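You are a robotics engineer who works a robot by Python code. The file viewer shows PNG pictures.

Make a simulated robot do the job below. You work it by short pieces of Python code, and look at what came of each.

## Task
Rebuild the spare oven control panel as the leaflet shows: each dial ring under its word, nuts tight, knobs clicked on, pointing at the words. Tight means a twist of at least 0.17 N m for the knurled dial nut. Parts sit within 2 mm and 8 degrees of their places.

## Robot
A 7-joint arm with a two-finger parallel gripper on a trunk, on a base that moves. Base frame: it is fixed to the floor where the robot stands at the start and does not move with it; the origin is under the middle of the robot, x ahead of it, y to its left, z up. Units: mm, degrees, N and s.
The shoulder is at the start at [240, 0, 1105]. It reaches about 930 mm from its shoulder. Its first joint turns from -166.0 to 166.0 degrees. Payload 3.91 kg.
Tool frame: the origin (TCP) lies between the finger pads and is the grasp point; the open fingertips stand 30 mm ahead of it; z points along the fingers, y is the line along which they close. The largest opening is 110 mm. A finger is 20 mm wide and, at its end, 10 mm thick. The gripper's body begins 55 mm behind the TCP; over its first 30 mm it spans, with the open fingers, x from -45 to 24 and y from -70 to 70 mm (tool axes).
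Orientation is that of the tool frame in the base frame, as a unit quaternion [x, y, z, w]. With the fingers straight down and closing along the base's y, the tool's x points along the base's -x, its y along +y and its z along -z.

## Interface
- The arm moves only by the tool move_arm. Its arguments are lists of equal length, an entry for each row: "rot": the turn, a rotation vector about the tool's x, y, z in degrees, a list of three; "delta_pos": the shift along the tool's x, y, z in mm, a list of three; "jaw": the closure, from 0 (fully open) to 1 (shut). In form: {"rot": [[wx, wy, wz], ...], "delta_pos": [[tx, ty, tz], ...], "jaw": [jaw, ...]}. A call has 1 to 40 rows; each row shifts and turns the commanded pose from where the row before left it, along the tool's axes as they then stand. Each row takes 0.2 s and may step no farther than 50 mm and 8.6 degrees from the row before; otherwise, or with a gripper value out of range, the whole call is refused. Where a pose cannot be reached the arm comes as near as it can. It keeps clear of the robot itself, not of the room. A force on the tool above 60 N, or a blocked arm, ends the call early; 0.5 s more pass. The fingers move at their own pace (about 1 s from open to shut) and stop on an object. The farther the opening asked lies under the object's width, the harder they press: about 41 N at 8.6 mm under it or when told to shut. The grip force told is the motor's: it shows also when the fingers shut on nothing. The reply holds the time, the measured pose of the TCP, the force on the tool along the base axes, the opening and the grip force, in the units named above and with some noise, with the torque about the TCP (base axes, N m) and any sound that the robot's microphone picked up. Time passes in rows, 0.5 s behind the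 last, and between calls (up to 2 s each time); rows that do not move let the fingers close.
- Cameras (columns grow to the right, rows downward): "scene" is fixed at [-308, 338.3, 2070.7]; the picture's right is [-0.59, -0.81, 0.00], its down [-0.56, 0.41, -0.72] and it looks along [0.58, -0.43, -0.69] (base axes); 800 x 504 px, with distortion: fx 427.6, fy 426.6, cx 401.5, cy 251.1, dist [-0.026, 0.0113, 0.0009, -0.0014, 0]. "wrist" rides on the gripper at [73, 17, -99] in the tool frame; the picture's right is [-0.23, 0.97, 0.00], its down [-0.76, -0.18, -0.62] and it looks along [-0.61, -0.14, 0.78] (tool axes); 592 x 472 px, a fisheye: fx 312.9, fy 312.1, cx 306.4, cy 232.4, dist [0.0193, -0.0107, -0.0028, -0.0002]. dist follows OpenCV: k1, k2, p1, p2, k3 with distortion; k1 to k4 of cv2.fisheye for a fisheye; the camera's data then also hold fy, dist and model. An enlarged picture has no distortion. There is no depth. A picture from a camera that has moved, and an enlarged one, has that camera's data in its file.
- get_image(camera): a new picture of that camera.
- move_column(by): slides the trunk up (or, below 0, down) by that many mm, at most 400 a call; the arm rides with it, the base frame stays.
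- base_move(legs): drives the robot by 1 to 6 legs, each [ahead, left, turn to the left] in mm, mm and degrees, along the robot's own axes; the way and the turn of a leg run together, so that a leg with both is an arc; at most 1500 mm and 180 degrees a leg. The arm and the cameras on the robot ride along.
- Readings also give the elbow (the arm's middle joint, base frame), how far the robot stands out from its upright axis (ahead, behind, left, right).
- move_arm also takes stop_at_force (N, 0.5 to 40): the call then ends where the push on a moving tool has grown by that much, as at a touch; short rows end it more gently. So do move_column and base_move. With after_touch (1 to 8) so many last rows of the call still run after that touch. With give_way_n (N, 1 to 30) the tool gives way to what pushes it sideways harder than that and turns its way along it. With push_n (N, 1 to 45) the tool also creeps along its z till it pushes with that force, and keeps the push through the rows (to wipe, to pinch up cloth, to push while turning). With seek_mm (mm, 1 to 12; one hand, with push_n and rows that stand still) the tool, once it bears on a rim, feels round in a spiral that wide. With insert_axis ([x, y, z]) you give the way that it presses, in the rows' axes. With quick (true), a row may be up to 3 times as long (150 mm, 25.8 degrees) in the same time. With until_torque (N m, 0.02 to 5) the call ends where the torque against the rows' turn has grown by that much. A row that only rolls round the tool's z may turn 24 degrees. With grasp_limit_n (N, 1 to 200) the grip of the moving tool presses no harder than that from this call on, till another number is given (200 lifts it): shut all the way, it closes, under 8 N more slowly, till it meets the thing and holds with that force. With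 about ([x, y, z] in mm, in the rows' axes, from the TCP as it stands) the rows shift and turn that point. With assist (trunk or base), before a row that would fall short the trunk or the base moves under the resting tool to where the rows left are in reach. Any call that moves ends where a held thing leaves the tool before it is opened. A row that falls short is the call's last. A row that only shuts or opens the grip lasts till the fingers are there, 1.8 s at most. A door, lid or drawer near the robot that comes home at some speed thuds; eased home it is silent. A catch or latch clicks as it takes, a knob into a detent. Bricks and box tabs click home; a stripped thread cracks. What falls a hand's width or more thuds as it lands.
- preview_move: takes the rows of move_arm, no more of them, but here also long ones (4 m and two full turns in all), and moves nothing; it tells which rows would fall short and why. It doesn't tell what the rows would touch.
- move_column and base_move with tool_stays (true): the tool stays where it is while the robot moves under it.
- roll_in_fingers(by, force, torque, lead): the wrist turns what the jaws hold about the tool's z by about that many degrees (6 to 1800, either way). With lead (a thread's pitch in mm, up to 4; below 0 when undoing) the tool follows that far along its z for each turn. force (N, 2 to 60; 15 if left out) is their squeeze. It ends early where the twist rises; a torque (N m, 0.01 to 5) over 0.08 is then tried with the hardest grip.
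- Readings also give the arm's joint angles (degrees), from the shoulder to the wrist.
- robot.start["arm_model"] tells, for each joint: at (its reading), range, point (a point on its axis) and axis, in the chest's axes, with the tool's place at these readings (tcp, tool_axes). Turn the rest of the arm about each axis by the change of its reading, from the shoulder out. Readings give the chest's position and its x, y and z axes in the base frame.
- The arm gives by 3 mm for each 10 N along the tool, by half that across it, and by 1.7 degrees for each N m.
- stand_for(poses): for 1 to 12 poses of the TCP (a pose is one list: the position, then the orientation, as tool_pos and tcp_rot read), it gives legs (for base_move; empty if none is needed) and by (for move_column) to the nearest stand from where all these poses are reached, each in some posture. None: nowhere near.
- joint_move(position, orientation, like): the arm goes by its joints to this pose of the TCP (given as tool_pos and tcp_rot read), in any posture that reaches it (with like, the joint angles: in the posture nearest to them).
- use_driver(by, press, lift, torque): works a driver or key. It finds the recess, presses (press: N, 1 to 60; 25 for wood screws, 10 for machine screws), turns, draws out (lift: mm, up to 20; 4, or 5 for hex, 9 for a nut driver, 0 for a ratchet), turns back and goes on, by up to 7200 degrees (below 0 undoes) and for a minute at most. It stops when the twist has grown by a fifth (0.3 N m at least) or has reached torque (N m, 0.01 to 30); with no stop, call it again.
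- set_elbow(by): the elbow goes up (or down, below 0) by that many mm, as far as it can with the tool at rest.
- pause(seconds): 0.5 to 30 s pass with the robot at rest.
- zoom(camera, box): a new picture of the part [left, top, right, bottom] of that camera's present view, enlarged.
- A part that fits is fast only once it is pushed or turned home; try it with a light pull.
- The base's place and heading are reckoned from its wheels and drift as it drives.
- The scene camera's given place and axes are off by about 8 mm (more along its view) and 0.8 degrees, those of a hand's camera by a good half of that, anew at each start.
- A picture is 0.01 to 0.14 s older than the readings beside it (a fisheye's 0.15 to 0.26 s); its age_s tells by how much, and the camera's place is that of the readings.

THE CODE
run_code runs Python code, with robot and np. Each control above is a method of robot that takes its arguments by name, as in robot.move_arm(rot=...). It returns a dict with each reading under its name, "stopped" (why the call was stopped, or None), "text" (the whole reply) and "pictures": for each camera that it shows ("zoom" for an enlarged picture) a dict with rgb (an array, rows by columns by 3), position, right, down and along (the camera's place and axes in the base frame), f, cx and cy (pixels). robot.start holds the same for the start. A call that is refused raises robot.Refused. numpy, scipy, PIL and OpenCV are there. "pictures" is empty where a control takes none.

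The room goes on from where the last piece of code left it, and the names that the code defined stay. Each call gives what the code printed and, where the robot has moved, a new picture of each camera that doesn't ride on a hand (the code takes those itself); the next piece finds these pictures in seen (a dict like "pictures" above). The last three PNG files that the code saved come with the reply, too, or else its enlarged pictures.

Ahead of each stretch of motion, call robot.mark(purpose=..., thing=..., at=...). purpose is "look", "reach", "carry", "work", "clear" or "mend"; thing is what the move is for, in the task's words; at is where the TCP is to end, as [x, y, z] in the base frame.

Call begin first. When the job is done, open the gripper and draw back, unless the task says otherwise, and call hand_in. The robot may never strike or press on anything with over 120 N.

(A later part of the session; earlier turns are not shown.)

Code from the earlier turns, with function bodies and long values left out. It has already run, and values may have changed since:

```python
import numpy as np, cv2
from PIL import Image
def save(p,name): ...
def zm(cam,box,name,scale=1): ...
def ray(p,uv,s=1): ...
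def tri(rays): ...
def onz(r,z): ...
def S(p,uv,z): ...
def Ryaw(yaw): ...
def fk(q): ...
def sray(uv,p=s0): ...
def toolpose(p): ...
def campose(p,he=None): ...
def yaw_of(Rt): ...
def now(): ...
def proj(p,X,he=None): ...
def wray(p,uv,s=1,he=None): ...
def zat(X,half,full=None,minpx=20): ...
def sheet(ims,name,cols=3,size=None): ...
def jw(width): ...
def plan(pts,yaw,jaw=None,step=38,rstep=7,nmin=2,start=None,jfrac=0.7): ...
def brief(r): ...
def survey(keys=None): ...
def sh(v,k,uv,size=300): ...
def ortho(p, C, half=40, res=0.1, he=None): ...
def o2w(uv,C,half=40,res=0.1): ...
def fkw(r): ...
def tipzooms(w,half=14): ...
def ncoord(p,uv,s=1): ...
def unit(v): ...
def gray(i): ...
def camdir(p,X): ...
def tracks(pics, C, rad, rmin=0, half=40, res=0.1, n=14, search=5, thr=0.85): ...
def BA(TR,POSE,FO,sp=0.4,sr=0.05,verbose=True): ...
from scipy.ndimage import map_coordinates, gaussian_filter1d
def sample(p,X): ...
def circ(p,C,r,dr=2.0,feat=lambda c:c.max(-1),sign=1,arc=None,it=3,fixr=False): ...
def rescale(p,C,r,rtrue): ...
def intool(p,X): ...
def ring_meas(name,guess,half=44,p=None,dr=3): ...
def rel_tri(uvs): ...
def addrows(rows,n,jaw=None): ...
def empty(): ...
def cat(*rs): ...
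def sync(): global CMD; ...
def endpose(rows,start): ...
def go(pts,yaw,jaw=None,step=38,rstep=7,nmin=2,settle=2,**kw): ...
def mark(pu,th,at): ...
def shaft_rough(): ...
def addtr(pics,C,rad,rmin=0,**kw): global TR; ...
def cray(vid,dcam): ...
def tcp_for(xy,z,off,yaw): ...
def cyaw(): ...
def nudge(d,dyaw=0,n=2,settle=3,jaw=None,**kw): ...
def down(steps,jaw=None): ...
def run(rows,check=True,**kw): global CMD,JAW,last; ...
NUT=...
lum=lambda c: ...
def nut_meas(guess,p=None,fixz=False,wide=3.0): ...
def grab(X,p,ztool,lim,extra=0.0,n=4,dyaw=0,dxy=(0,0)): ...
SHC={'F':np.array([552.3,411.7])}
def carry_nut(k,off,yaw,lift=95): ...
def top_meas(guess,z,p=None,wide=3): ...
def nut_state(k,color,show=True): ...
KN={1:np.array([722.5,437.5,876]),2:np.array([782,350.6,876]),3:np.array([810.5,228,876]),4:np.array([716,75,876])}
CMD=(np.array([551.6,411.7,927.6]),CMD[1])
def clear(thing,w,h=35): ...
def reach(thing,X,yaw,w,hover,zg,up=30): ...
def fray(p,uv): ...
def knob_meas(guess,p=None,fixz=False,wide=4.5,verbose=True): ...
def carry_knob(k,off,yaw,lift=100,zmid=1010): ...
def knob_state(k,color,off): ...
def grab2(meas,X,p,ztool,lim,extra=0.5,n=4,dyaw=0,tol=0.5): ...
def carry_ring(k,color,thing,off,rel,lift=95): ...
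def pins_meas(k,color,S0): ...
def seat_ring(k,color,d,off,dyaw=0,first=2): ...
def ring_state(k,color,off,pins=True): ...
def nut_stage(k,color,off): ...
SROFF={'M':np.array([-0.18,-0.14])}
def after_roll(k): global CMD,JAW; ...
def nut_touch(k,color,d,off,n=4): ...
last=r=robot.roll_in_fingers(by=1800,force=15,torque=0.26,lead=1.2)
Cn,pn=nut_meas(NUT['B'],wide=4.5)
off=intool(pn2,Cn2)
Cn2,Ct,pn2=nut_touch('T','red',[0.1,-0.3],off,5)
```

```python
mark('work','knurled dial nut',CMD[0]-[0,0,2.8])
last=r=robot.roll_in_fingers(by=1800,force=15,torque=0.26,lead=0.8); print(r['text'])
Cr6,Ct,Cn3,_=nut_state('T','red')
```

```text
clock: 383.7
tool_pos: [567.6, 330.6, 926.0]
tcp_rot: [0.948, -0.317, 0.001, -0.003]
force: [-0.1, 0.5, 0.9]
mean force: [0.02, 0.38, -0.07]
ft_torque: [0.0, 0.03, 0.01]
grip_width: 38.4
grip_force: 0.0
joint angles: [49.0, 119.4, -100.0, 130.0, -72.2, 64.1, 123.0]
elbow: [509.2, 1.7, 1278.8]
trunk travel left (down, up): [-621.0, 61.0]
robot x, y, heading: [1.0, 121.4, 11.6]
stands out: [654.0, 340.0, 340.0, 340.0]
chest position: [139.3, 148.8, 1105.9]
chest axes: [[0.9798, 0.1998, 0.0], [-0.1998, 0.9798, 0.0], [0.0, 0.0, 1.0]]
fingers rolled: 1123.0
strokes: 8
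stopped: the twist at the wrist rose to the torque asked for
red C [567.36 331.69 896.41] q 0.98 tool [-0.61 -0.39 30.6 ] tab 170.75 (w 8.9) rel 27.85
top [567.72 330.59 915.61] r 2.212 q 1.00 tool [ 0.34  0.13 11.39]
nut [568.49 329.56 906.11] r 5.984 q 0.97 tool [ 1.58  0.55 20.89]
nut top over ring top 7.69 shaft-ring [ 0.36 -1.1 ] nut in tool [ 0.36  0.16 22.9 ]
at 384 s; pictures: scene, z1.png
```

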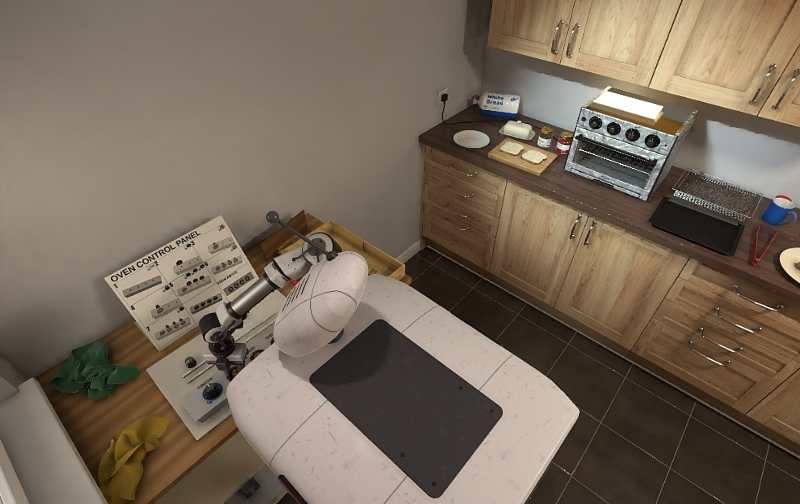

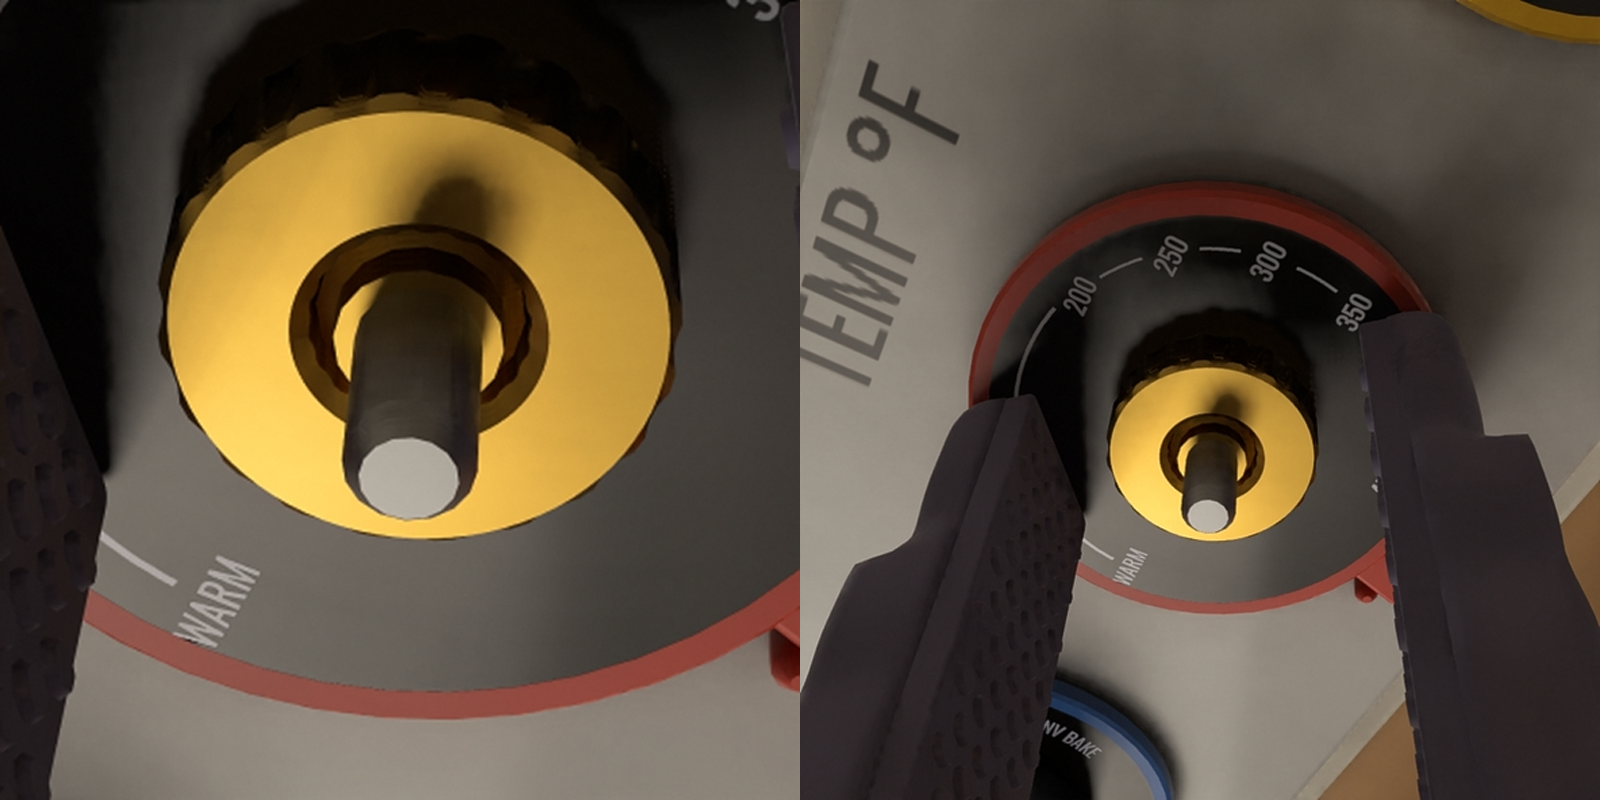

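```python
def knurl(p,C):
    t,R=toolpose(p); ya=yaw_of(R)+180+18
    a=np.radians(np.arange(ya-70,ya+70,0.25)); out=[]
    X=C+np.stack([np.outer(np.cos(a),np.linspace(11.5,17,56)),np.outer(np.sin(a),np.linspace(11.5,17,56)),np.zeros((len(a),56))],-1)
    return sample(p,X)
pa=zat(Cn3,16); Oa=ortho(pa,Cn3,18,0.045)
mark('work','knurled dial nut',CMD[0]-[0,0,3])
after_roll('T')
r=nudge([0,0,2.0],n=1,settle=1)
last=r=robot.roll_in_fingers(by=90,force=15,torque=0.26,lead=0.8); print(r['text'])
Cr6,Ct,Cn3,_=nut_state('T','red')
pb=zat(Cn3,16); sheet([Oa,ortho(pb,Cn3,18,0.045)],'z2.png',2)
```

```text
[567.39 330.61 926.5 ] 142.90045967099988 [0.26 0.31]
stop: None | cam-tool [567.72 329.57 927.75] yaw 142.96 tilt [0.14 0.36] | read [567.5, 329.8, 927.4] F [-0.4, -0.2, -0.5] T [-0.01, 0.04, -0.04] w 38.4 0.0 q [49.4, 118.0, -99.0, 130.0, -72.9, 65.6, 123.3]
    joints allow a turn about the tool's z of : [50.0, -300.0]
   clock 384.2 cmd [567.39 330.61 928.5 ] act-cmd [ 0.32 -1.05 -0.76]
clock: 394.8
tool_pos: [567.6, 329.7, 927.5]
tcp_rot: [0.833, -0.553, 0.004, -0.002]
force: [0.0, 0.9, -0.1]
mean force: [0.47, -0.33, 0.2]
ft_torque: [-0.01, -0.02, 0.03]
grip_width: 37.8
grip_force: 0.0
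joint angles: [48.0, 123.7, -102.3, 130.1, -69.7, 60.4, 151.8]
elbow: [501.0, 13.4, 1295.5]
trunk travel left (down, up): [-621.0, 61.0]
robot x, y, heading: [1.0, 121.4, 11.6]
stands out: [655.0, 340.0, 340.0, 340.0]
chest position: [139.2, 148.8, 1106.3]
chest axes: [[0.9798, 0.1998, 0.0], [-0.1998, 0.9798, 0.0], [0.0, 0.0, 1.0]]
fingers rolled: 90.0
strokes: 2
red C [569.25 330.85 896.7 ] q 0.98 tool [-0.94 -0.08 31.89] tab 192.25 (w 6.7) rel 79.43
top [569.44 329.81 915.9 ] r 2.226 q 0.99 tool [ 0.16  0.   12.69]
nut [569.58 328.54 906.4 ] r 5.988 q 0.97 tool [ 1.35  0.44 22.19]
nut top over ring top 7.67 shaft-ring [ 0.19 -1.04] nut in tool [ 0.13  0.05 24.21]
at 395 s; pictures: scene, z1.png, z2.png
```

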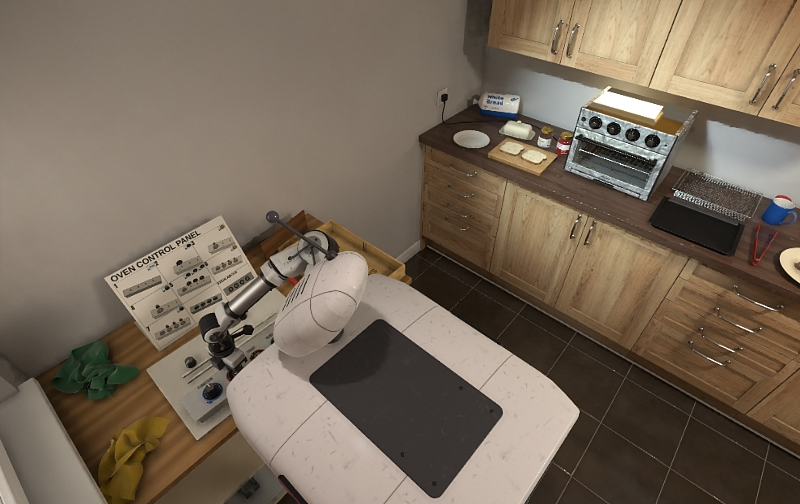

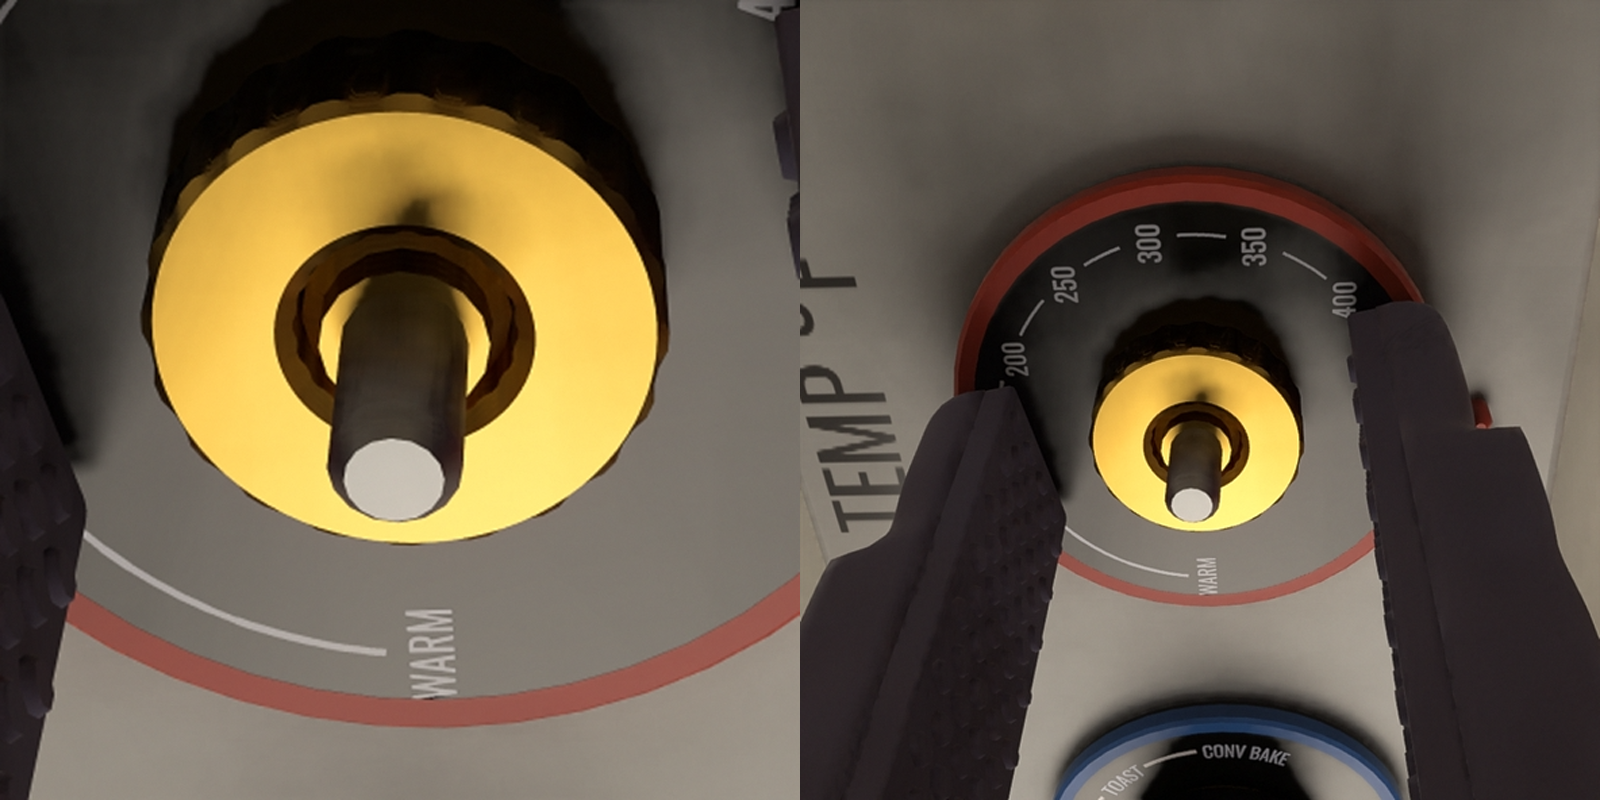

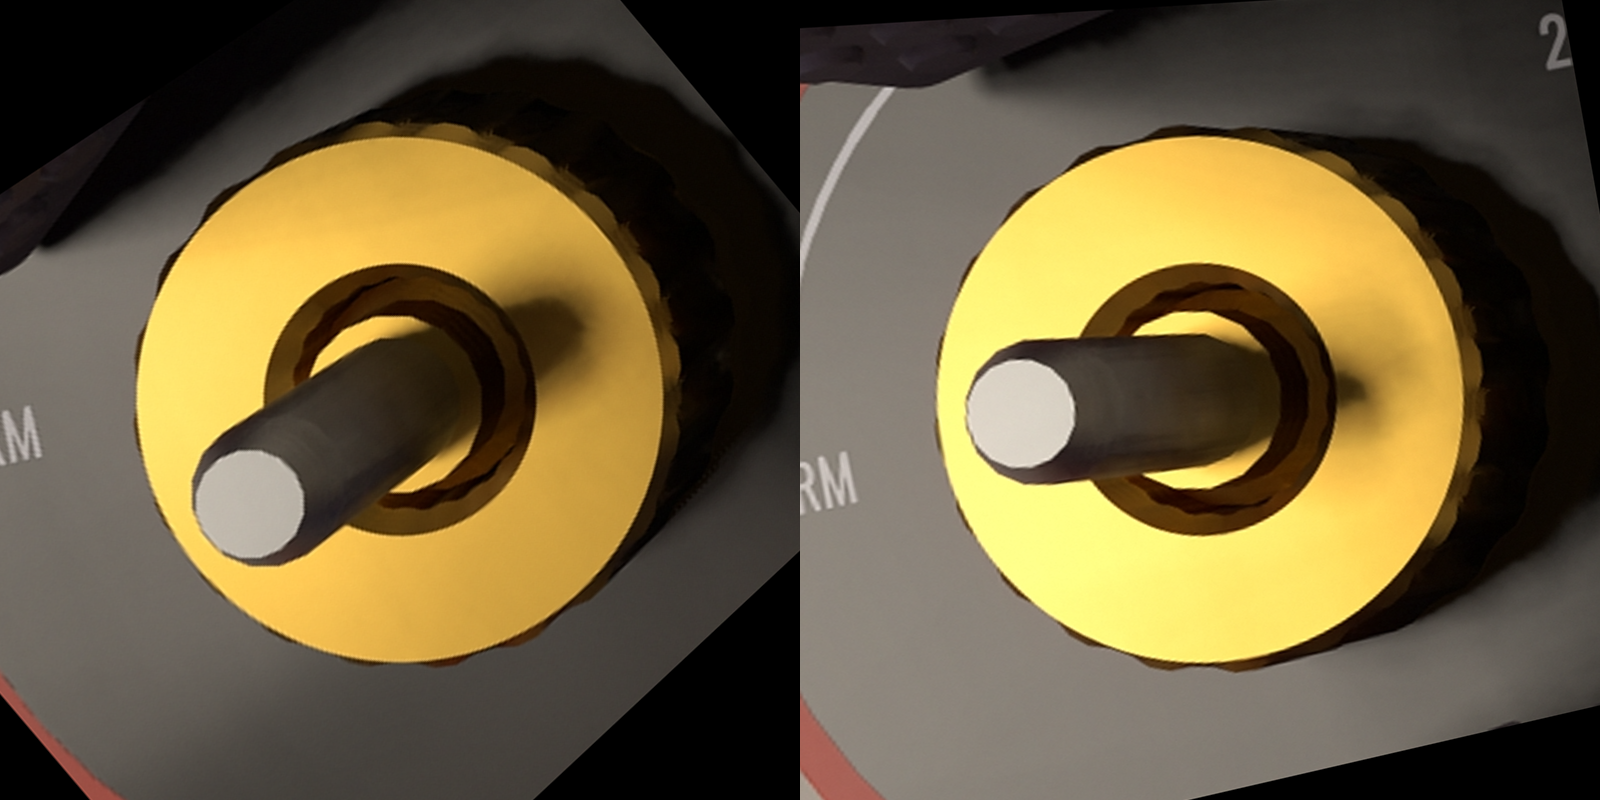

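```python
after_roll('T')
r=run(addrows(empty(),1,1.0),grasp_limit_n=40)
def twist(step,n,**kw): return run(dict(rot=[[0,0,step]]*n,delta_pos=[[0,0,0]]*n,jaw=[1.0]*n),**kw)
r=twist(0.12,5)
```

```text
[567.39 330.61 928.04] 112.8244695335159 [ 0.48 -0.01]
stop: None | cam-tool [569.37 329.95 928.58] yaw 112.83 tilt [ 0.48 -0.01] | read [567.7, 329.7, 927.4] F [0.3, -0.3, 0.5] T [-0.01, -0.01, -0.01] w 23.0 41.0 q [48.0, 123.7, -102.3, 130.1, -69.7, 60.4, 151.8]
    mean force : [0.09, -0.03, 0.01]
    joints allow a turn about the tool's z of : [20.0, -330.0]
   clock 395.6 cmd [567.39 330.61 928.04] act-cmd [ 1.98 -0.66  0.54]
stop: None | cam-tool [568.48 330.09 928.77] yaw 112.59 tilt [ 0.59 -0.08] | read [567.6, 329.7, 927.5] F [1.3, 1.2, -2.7] T [0.08, -0.13, 0.14] w 23.0 40.9 q [49.7, 115.3, -97.3, 130.2, -74.9, 68.7, 155.0]
    joints allow a turn about the tool's z of : [20.0, -330.0]
   clock 397.6 cmd [567.39 330.61 928.04] act-cmd [ 1.09 -0.52  0.73]
at 398 s; pictures: scene
```

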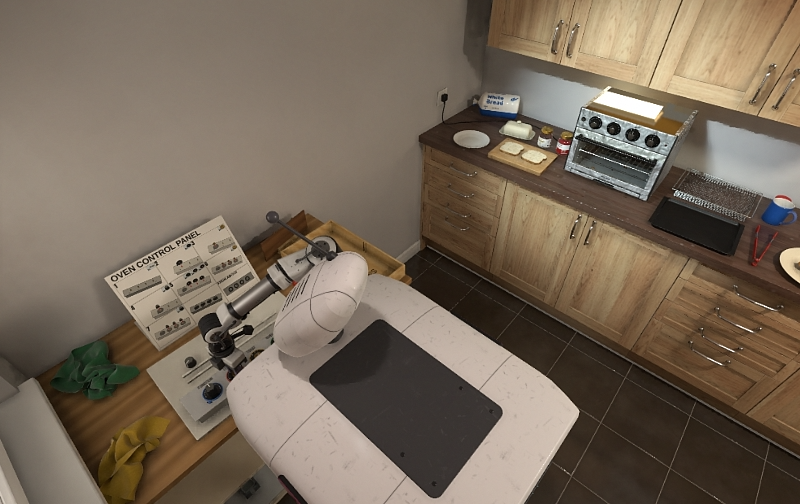

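```python
r=twist(0.125,4)
```

```text
stop: None | cam-tool [568.09 329.24 927.97] yaw 112.33 tilt [ 0.58 -0.08] | read [567.6, 329.7, 927.5] F [-0.4, 0.8, 0.2] T [0.02, -0.02, 0.17] w 23.0 41.1 q [50.4, 108.3, -93.7, 130.2, -78.7, 75.5, 156.9]
    joints allow a turn about the tool's z of : [20.0, -330.0]
   clock 398.9 cmd [567.39 330.61 928.04] act-cmd [ 0.7  -1.37 -0.07]
at 399 s; pictures: scene
```

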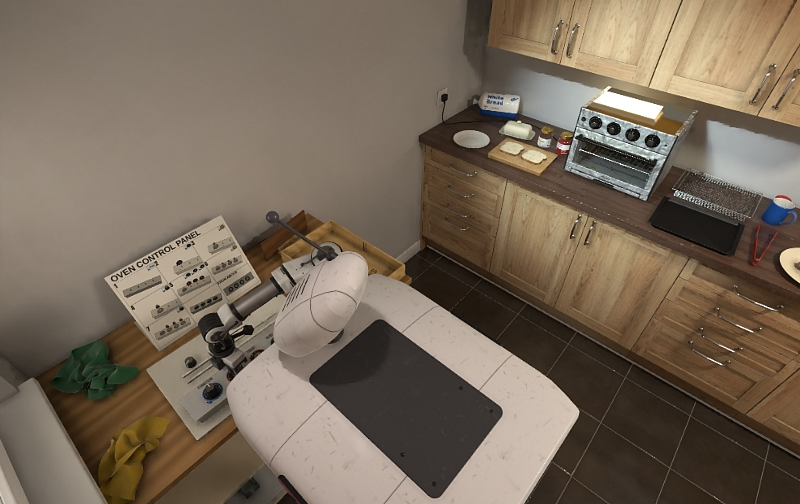

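```python
t,R,_=now(); pa=zat(t+R@[0,0,24],16)
r=twist(0.25,4)
t,R,_=now(); pb=zat(t+R@[0,0,24],16); sheet([pa,pb],'z1.png',2,800)
```

```text
stop: None | cam-tool [568.03 330.22 928.53] yaw 111.47 tilt [ 0.53 -0.14] | read [567.6, 329.7, 927.5] F [0.9, 0.3, 0.5] T [-0.06, 0.05, 0.28] w 23.0 41.1 q [50.4, 108.4, -93.9, 130.1, -78.6, 75.5, 157.7]
    joints allow a turn about the tool's z of : [10.0, -330.0]
   clock 399.7 cmd [567.39 330.61 928.04] act-cmd [ 0.63 -0.39  0.48]
at 400 s; pictures: scene, z1.png
```

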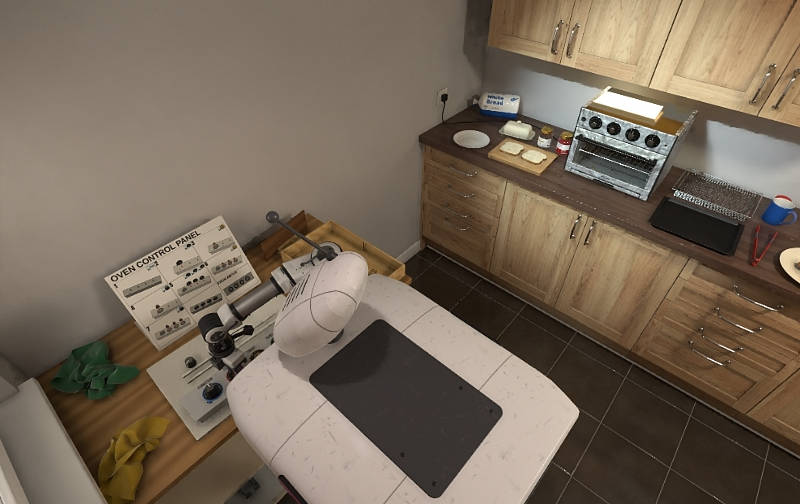

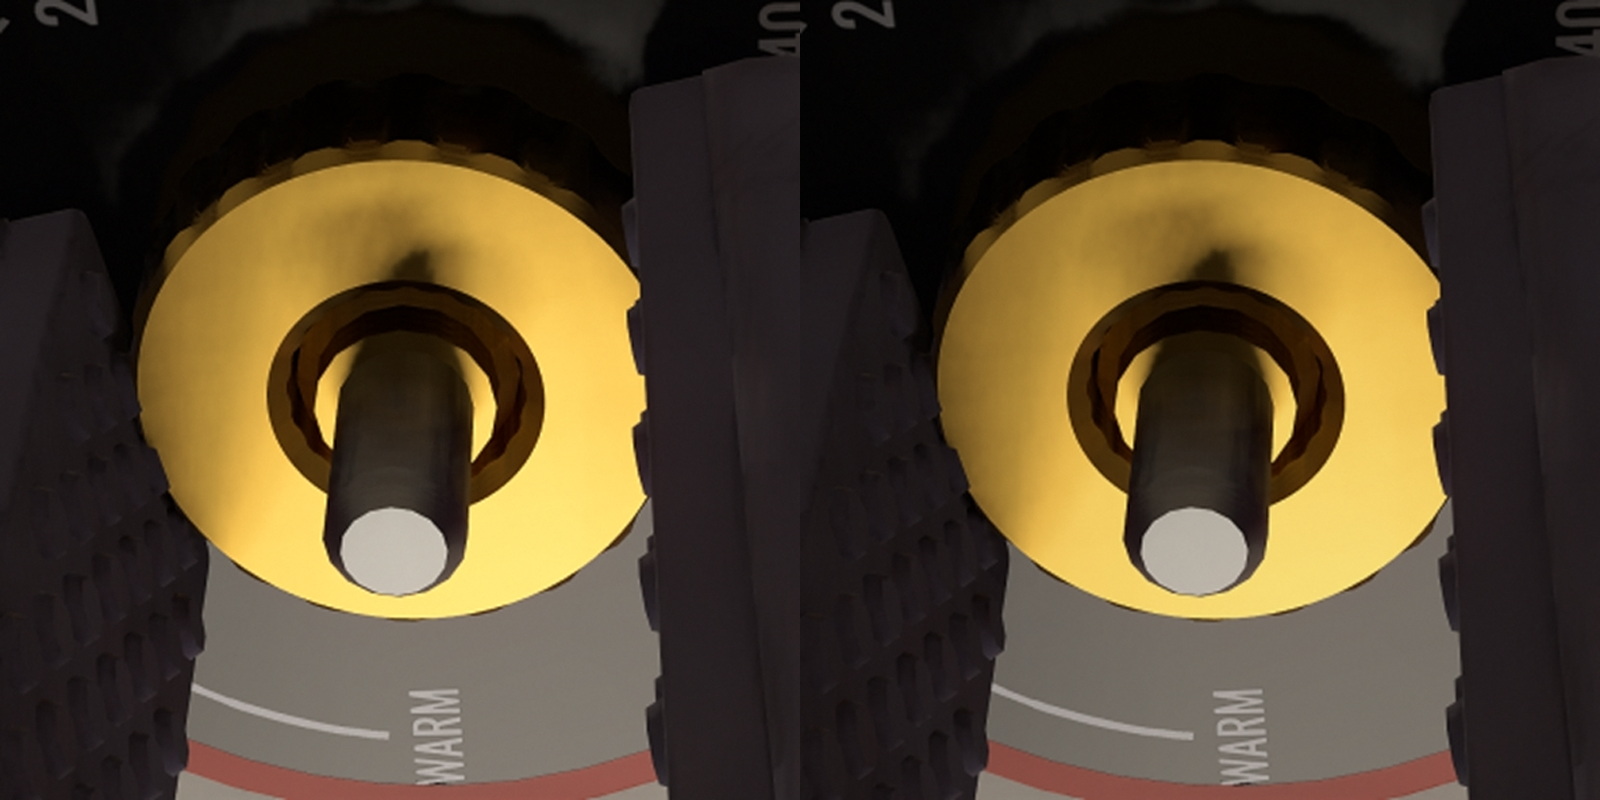

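```python
prev=np.array(Image.open('z2.png'))
mark('clear','knurled dial nut',CMD[0]+[0,0,35])
r=run(addrows(empty(),2,jw(40)))
Cr6,Ct,Cn3,_=nut_state('T','red')
pb=zat(Cn3,16); cur=ortho(pb,Cn3,18,0.045)
def polar(im,r0,r1,a0,a1):
    a=np.radians(np.arange(a0,a1,0.1)); rs=np.arange(r0,r1,0.5)
    return cv2.remap(im,(399.5+np.outer(rs,np.cos(a))).astype(np.float32),(399.5+np.outer(rs,np.sin(a))).astype(np.float32),cv2.INTER_CUBIC)
A,B,C_=[polar(np.ascontiguousarray(i),255,300,-80,80) for i in (prev[:,:800],prev[:,800:],cur)]
Image.fromarray(np.clip(np.vstack([A,B,C_]).astype(float)**0.6*9,0,255).astype(np.uint8)).save('z3.png')
def shift(A,B,m=70):
    a=np.log(gray(A)+10);b=np.log(gray(B)+10); a-=gaussian_filter1d(a,80,axis=1); b-=gaussian_filter1d(b,80,axis=1)
    s=[np.sum(a[:,m:-m]*np.roll(b,-k,1)[:,m:-m]) for k in range(-m,m+1)]; return (np.argmax(s)-m)*0.1
print('nut cw deg: roll',shift(A[20:],B[20:]),'twist',shift(B[20:],C_[20:]))
print('ring',shift(polar(np.ascontiguousarray(prev[:,800:]),345,398,155,185),polar(cur,345,398,155,185),30))
```

```text
stop: None | cam-tool [568.95 329.02 931.11] yaw 110.95 tilt [ 0.51 -0.08] | read [567.8, 330.0, 927.9] F [-0.5, 0.1, -1.1] T [0.01, 0.0, 0.0] w 40.6 0.0 q [50.3, 108.4, -93.8, 130.0, -78.5, 75.5, 158.3]
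    mean force : [-0.08, -0.08, -0.89]
    joints allow a turn about the tool's z of : [10.0, -330.0]
   clock 401.3 cmd [567.39 330.61 928.04] act-cmd [ 1.55 -1.59  3.07]
red C [568.72 329.57 897.71] q 0.98 tool [-0.74  0.27 33.4 ] tab 191.50 (w 6.8) rel 80.55
top [568.95 328.49 916.91] r 2.214 q 1.00 tool [ 0.43  0.29 14.2 ]
nut [569.04 327.27 907.41] r 5.982 q 0.97 tool [ 1.56  0.72 23.7 ]
nut top over ring top 7.72 shaft-ring [ 0.23 -1.08] nut in tool [ 0.39  0.35 25.68]
nut cw deg: roll 1.3 twist 1.2000000000000002
ring -0.2
at 401 s; pictures: scene, z1.png, z3.png
```

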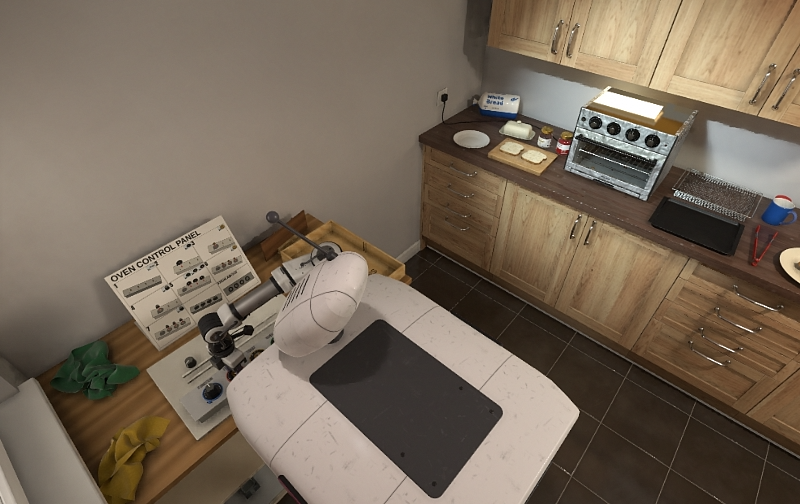

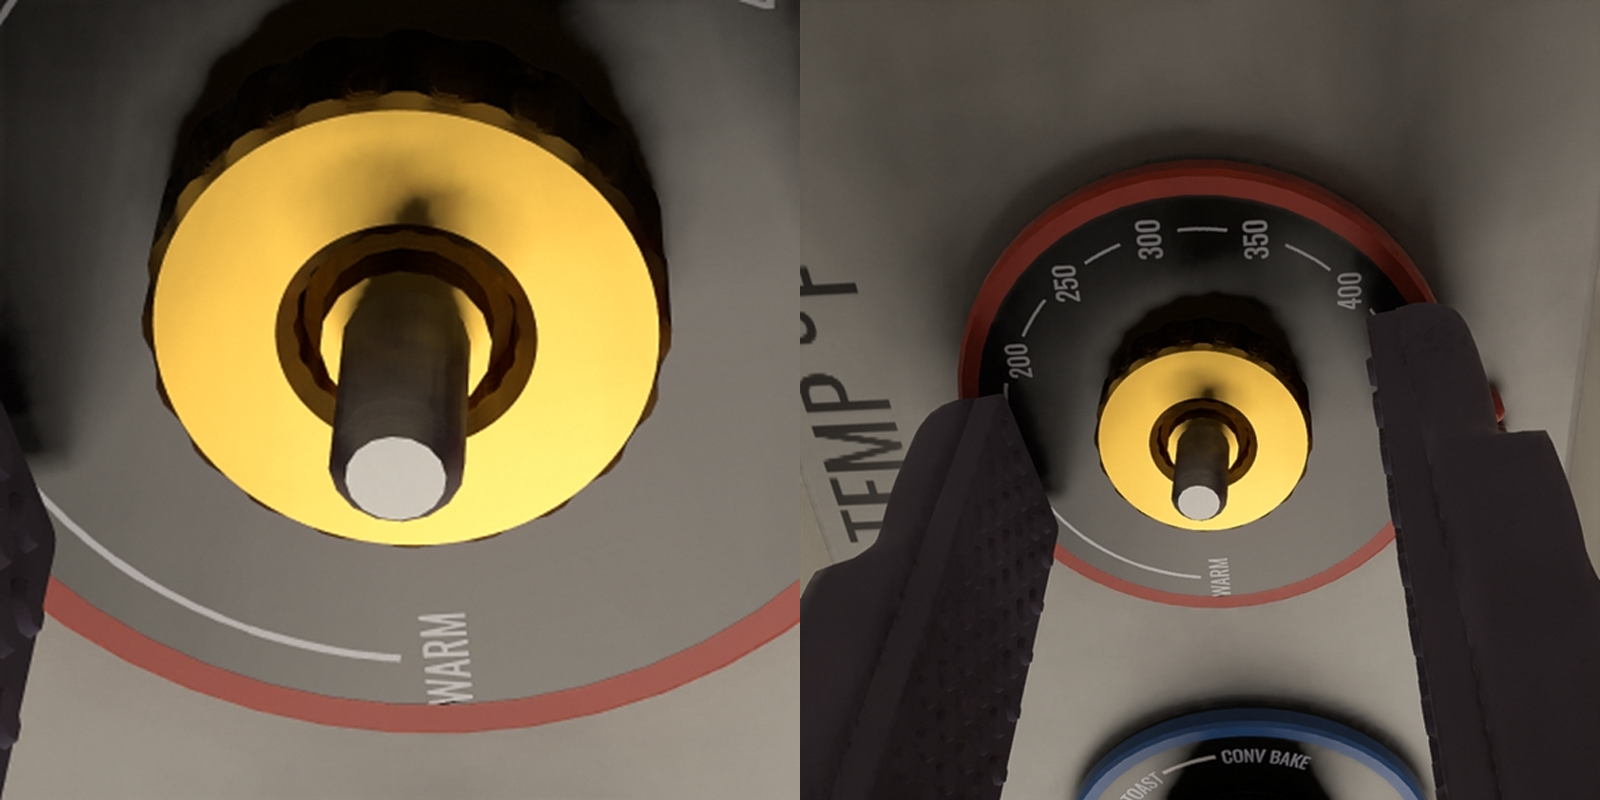

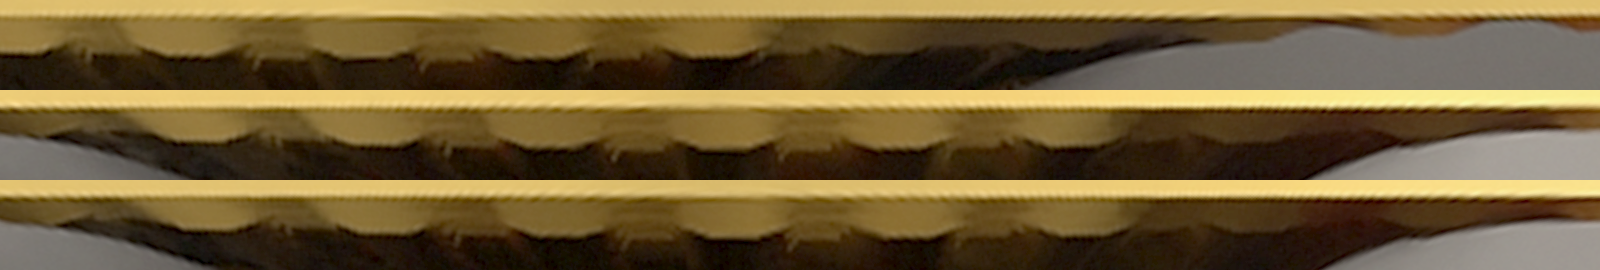

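```python
SROFF['T']=np.array([0.15,-0.8])
def goto_nut(k,yaw):
    c=CMD[0]; tg=np.r_[SHC[k],929.5]
    mark('reach','knurled dial nut',tg)
    r0=plan([c+[0,0,18]],cyaw(),jw(42),nmin=1,start=CMD)
    r1=plan([c+[0,0,42],tg+[0,0,42],tg+[0,0,14]],yaw,jw(42),step=28,start=endpose(r0,CMD)); r2=plan([tg],yaw,jw(42),nmin=4,start=endpose(cat(r0,r1),CMD))
    return run(addrows(cat(r0,r1,r2),3))
r=goto_nut('O',141)
Cr6,Ct,Cn3,_=nut_state('O','yellow')
```

```text
stop: None | cam-tool [583.41 249.55 928.67] yaw 140.88 tilt [-0.34  0.29] | read [584.0, 248.5, 929.1] F [0.1, -0.2, -0.5] T [-0.01, -0.01, 0.0] w 43.1 0.1 q [64.8, 104.1, -91.3, 131.9, -79.9, 79.4, 116.6]
    mean force : [-0.23, 0.0, -0.04]
    joints allow a turn about the tool's z of : [60.0, -290.0]
   clock 404.2 cmd [583.12 250.85 929.5 ] act-cmd [ 0.29 -1.3  -0.83]
yellow C [584.27 249.11 895.74] q 0.99 tool [ 1.2  -0.19 32.92] tab 285.75 (w 88.1) rel 144.87
top [584.01 249.54 914.94] r 2.222 q 0.99 tool [ 0.58 -0.37 13.73]
nut [584.73 248.48 905.44] r 5.985 q 0.96 tool [ 1.87  0.   23.22]
nut top over ring top 7.68 shaft-ring [-0.26  0.43] nut in tool [ 0.68 -0.39 25.24]
at 404 s; pictures: scene, z1.png
```

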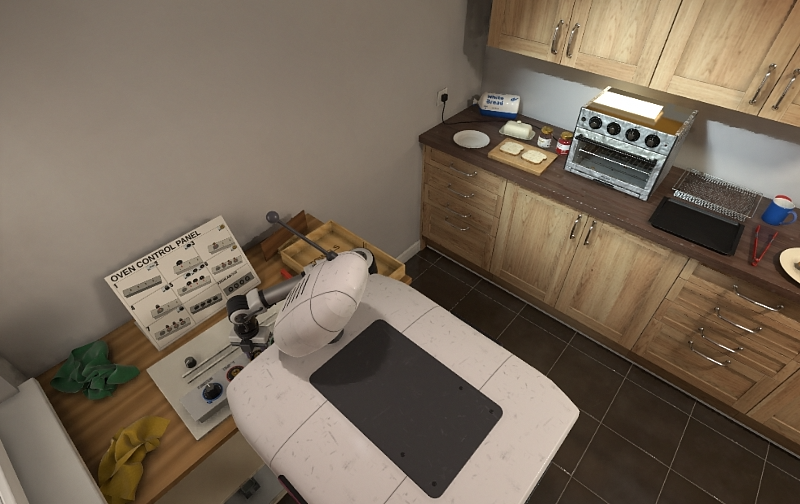

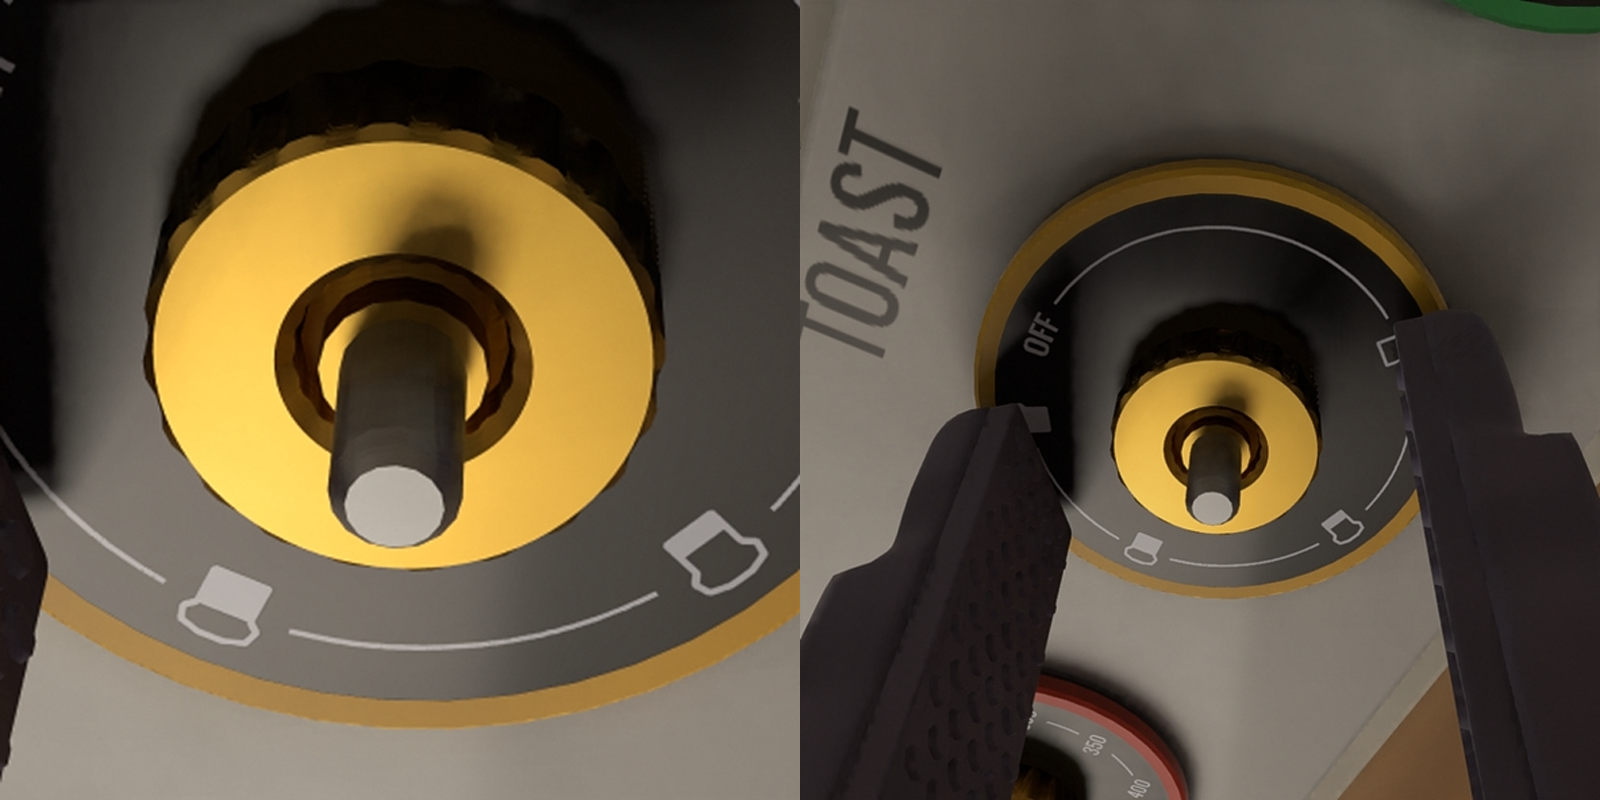

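```python
def nutview(zt):
    t,R,_=now(); p=zat(t+R@[0,0,zt],16); C,_=nut_meas(t+R@[0.3,0,zt],p=p,fixz=True,wide=1.5)
    a=-90-(yaw_of(R)+198)
    return ortho(p,C,18,0.045),a
zt=intool(pb if False else now()[2],Cn3)[2]
O0,a0=nutview(zt)
def phase():
    O1,_=nutview(zt); s=shift(polar(O0,265,298,a0-55,a0+55),polar(O1,265,298,a0-55,a0+55)); print('>>> nut turned cw',s,'twist',last['ft_torque'][2]); return s
d=CMD[1]@[0.5,-0.3,0]
mark('work','knurled dial nut',CMD[0]+d)
r=run(addrows(plan([CMD[0]+d],cyaw(),nmin=1,start=CMD),1,1.0),grasp_limit_n=40); phase()
for i in range(4):
    r=twist(0.25,2); phase()
    if r['ft_torque'][2]>=0.26: break
```

```text
nut [584.05 249.56 903.43] r 6.096 q 0.97 tool [ 0.68 -0.4  25.24]
stop: None | cam-tool [583.69 249.84 928.79] yaw 140.87 tilt [-0.3   0.34] | read [584.3, 248.8, 929.2] F [1.5, 1.9, 0.9] T [-0.14, 0.0, 0.01] w 23.6 41.0 q [64.8, 104.1, -91.3, 131.9, -79.9, 79.4, 116.6]
    joints allow a turn about the tool's z of : [60.0, -290.0]
   clock 405.5 cmd [583.7  250.77 929.5 ] act-cmd [-0.01 -0.93 -0.71]
nut [583.92 249.52 903.55] r 6.098 q 0.97 tool [ 0.58  0.13 25.24]
>>> nut turned cw 0.0 twist 0.01
stop: None | cam-tool [583.74 249.89 928.78] yaw 140.86 tilt [-0.33  0.3 ] | read [584.3, 248.9, 929.2] F [0.6, 0.8, -1.3] T [-0.06, 0.02, 0.03] w 23.6 41.4 q [64.7, 104.1, -91.3, 131.8, -79.9, 79.4, 116.6]
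    joints allow a turn about the tool's z of : [60.0, -290.0]
   clock 406.1 cmd [583.7  250.77 929.5 ] act-cmd [ 0.04 -0.89 -0.72]
nut [583.95 249.55 903.54] r 6.098 q 0.97 tool [ 0.57  0.14 25.24]
>>> nut turned cw 0.0 twist 0.03
stop: None | cam-tool [584.4  250.68 931.18] yaw 140.50 tilt [-0.05  0.14] | read [584.2, 249.0, 929.2] F [-1.5, -2.2, 0.1] T [0.0, -0.02, 0.13] w 23.6 40.9 q [64.6, 104.3, -91.4, 131.9, -80.1, 79.4, 117.2]
    joints allow a turn about the tool's z of : [60.0, -290.0]
   clock 406.7 cmd [583.7  250.77 929.5 ] act-cmd [ 0.7  -0.09  1.68]
nut [584.76 250.26 905.93] r 6.100 q 0.98 tool [ 0.6   0.13 25.24]
>>> nut turned cw 0.30000000000000004 twist 0.13
stop: None | cam-tool [583.07 249.31 930.42] yaw 139.92 tilt [-0.07  0.06] | read [583.3, 250.7, 928.8] F [0.6, -0.6, -0.5] T [-0.03, 0.0, 0.24] w 23.6 40.6 q [64.6, 104.3, -91.4, 131.9, -80.0, 79.4, 117.8]
    joints allow a turn about the tool's z of : [60.0, -290.0]
   clock 407.2 cmd [583.7  250.77 929.5 ] act-cmd [-0.63 -1.46  0.92]
nut [583.37 248.84 905.17] r 6.101 q 0.98 tool [ 0.58  0.16 25.24]
>>> nut turned cw 0.6000000000000001 twist 0.24
stop: None | cam-tool [582.86 249.92 929.78] yaw 139.33 tilt [-0.14 -0.03] | read [583.3, 250.6, 928.8] F [-2.0, -2.6, -2.5] T [-0.01, -0.02, 0.19] w 23.6 41.2 q [64.5, 104.4, -91.4, 131.9, -79.9, 79.4, 118.5]
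    joints allow a turn about the tool's z of : [60.0, -290.0]
   clock 407.8 cmd [583.7  250.77 929.5 ] act-cmd [-0.84 -0.85  0.28]
nut [583.2  249.35 904.54] r 6.095 q 0.96 tool [ 0.67  0.16 25.24]
>>> nut turned cw 0.7000000000000001 twist 0.19
at 408 s; pictures: scene, 840_zoom.png, 847_zoom.png, 854_zoom.png
```

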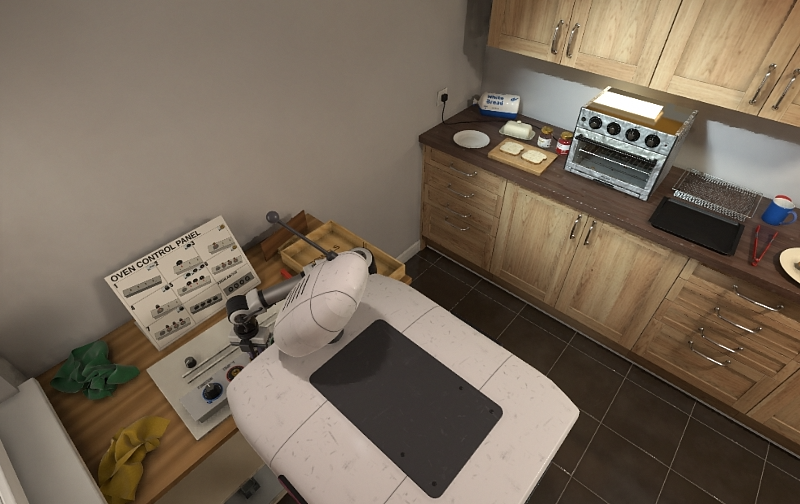

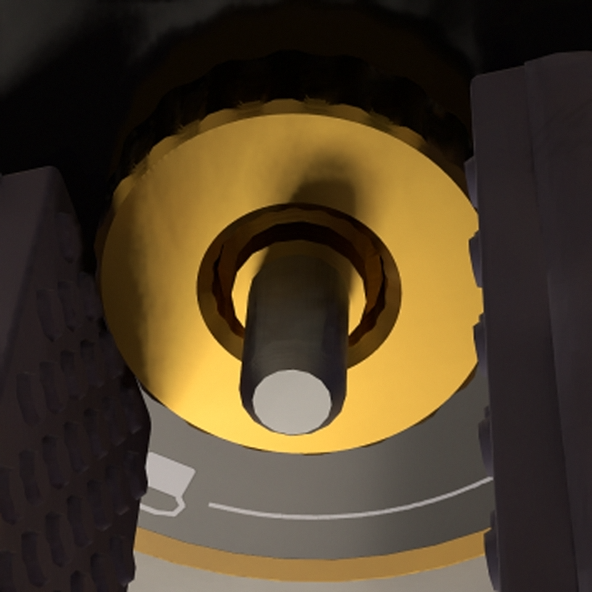

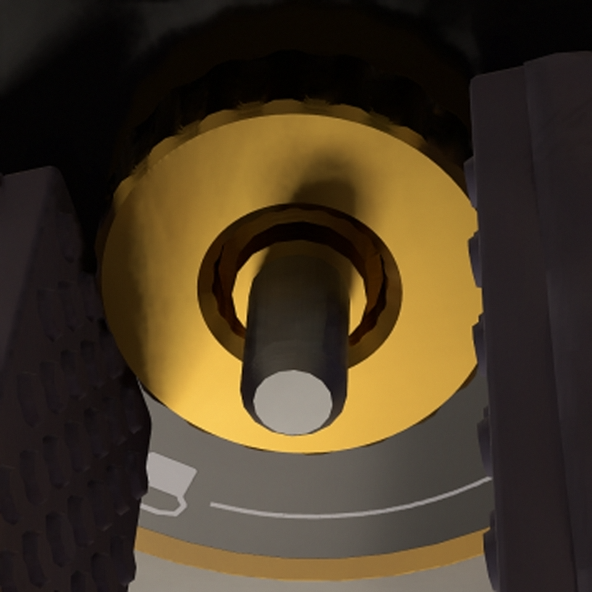

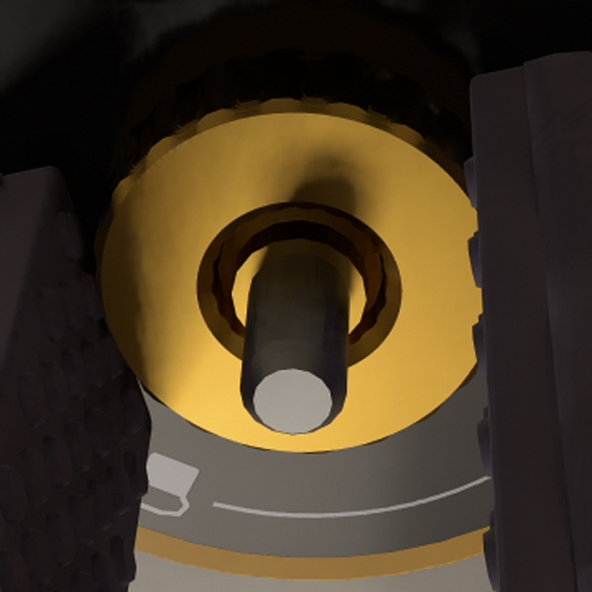

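```python
r=twist(0.35,4); phase()
```

```text
stop: None | cam-tool [583.04 250.6  928.99] yaw 138.33 tilt [-0.19  0.04] | read [583.3, 250.6, 928.9] F [-0.1, -0.2, -3.1] T [-0.01, -0.01, 0.25] w 23.5 41.0 q [64.6, 104.5, -91.4, 131.9, -79.8, 79.3, 119.3]
    joints allow a turn about the tool's z of : [50.0, -290.0]
   clock 408.6 cmd [583.7  250.77 929.5 ] act-cmd [-0.66 -0.17 -0.51]
nut [583.38 250.09 903.74] r 6.099 q 0.97 tool [ 0.67  0.11 25.24]
>>> nut turned cw 0.6000000000000001 twist 0.25
at 409 s; pictures: scene, 862_zoom.png
```

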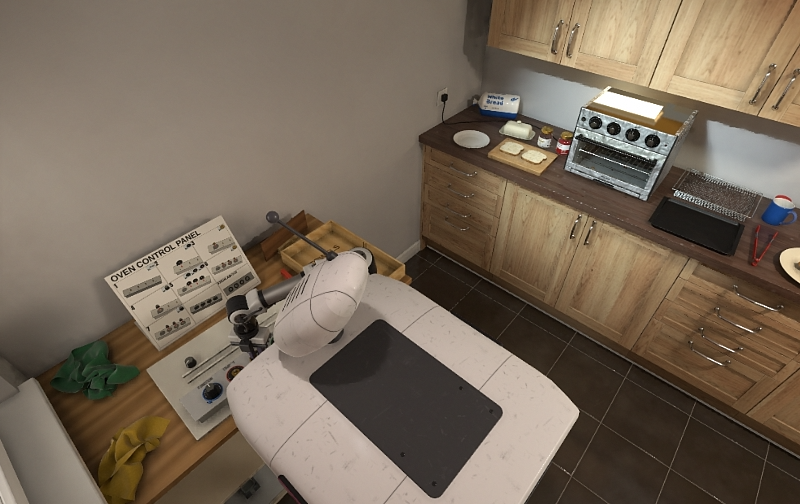

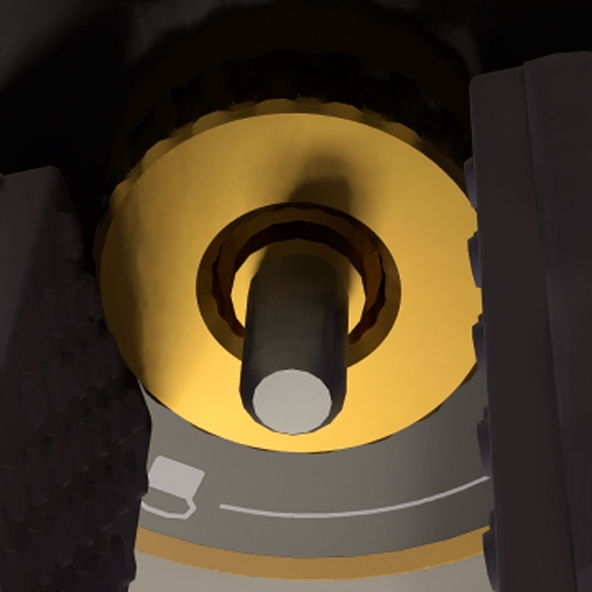

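```python
SHC['O']=np.array([583.5,250.5]); SROFF['O']=np.array([-0.25,0.7])
KN[3]=np.array([809.9,227.9,875.7]); KN[4]=np.array([715.2,75.5,875.7]); KN[1]=np.array([722.8,437.6,875.7])
clear('knurled dial nut',46,33)
r=reach('knob',KN[3],141,52,40,9,up=20)
Ck,ak,pk=knob_meas(KN[3]); save(now()[2],'w.png')
assert np.abs(intool(pk,Ck)-[0,0,40]).max()<5
Ck2,ak,pk2=grab2(lambda g:knob_meas(g,wide=3),Ck,pk,9.3,40,extra=0.8,n=6,tol=1.6); save(pk2,'z1.png')
```

```text
stop: None | cam-tool [584.23 250.04 961.32] yaw 137.77 tilt [-0.08  0.05] | read [585.1, 248.9, 961.4] F [0.2, -0.4, 0.0] T [-0.01, -0.01, 0.01] w 45.2 0.0 q [65.5, 105.7, -86.5, 131.1, -75.7, 82.2, 118.8]
    joints allow a turn about the tool's z of : [60.0, -290.0]
   clock 410.3 cmd [583.7  250.77 962.5 ] act-cmd [ 0.53 -0.73 -1.18]
stop: None | cam-tool [810.78 227.55 915.79] yaw 141.17 tilt [-0.01  0.08] | read [810.8, 228.4, 916.5] F [-0.4, 0.7, 0.1] T [0.02, 0.03, 0.01] w 51.5 0.0 q [47.9, 98.3, -97.1, 85.3, -81.0, 83.7, 86.7]
    mean force : [-0.4, 0.02, 0.22]
    joints allow a turn about the tool's z of : [100.0, -260.0]
   clock 413.2 cmd [809.9 227.9 915.7] act-cmd [ 0.88 -0.35  0.09]
knob [810.81 228.12 876.73] r 11.815 q 1.00 tool [-0.3  -0.42 39.06] pointer 110.38 rel -30.79
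stop: None | cam-tool [811.18 227.52 885.43] yaw 141.23 tilt [0.2  0.09] | read [810.6, 228.7, 883.8] F [0.6, -0.9, 0.0] T [0.02, 0.0, 0.02] w 51.5 0.0 q [47.6, 96.2, -99.2, 85.4, -83.0, 81.3, 87.1]
    mean force : [-0.1, -0.06, -0.12]
    joints allow a turn about the tool's z of : [80.0, -260.0]
   clock 414.9 cmd [809.93 228.42 885.14] act-cmd [ 1.24 -0.89  0.29]
knob [811.92 227.6  876.11] r 11.718 q 1.00 tool [ 0.52 -0.5   9.32] pointer 106.18 rel -35.06
stop: None | cam-tool [811.16 227.62 885.14] yaw 141.23 tilt [0.19 0.09] | read [810.6, 228.8, 883.5] F [0.4, -0.1, 0.3] T [-0.01, 0.01, -0.01] w 32.1 41.2 q [47.6, 96.1, -99.2, 85.4, -83.0, 81.3, 87.1]
    mean force : [-0.22, 0.06, -0.02]
    joints allow a turn about the tool's z of : [80.0, -260.0]
   clock 416.2 cmd [809.93 228.42 885.14] act-cmd [ 1.22 -0.8  -0.  ]
knob [811.55 227.04 876.63] r 11.816 q 1.00 tool [0.66 0.23 8.51] pointer 109.66 rel -31.57
at 416 s; pictures: scene, w.png, z1.png
```

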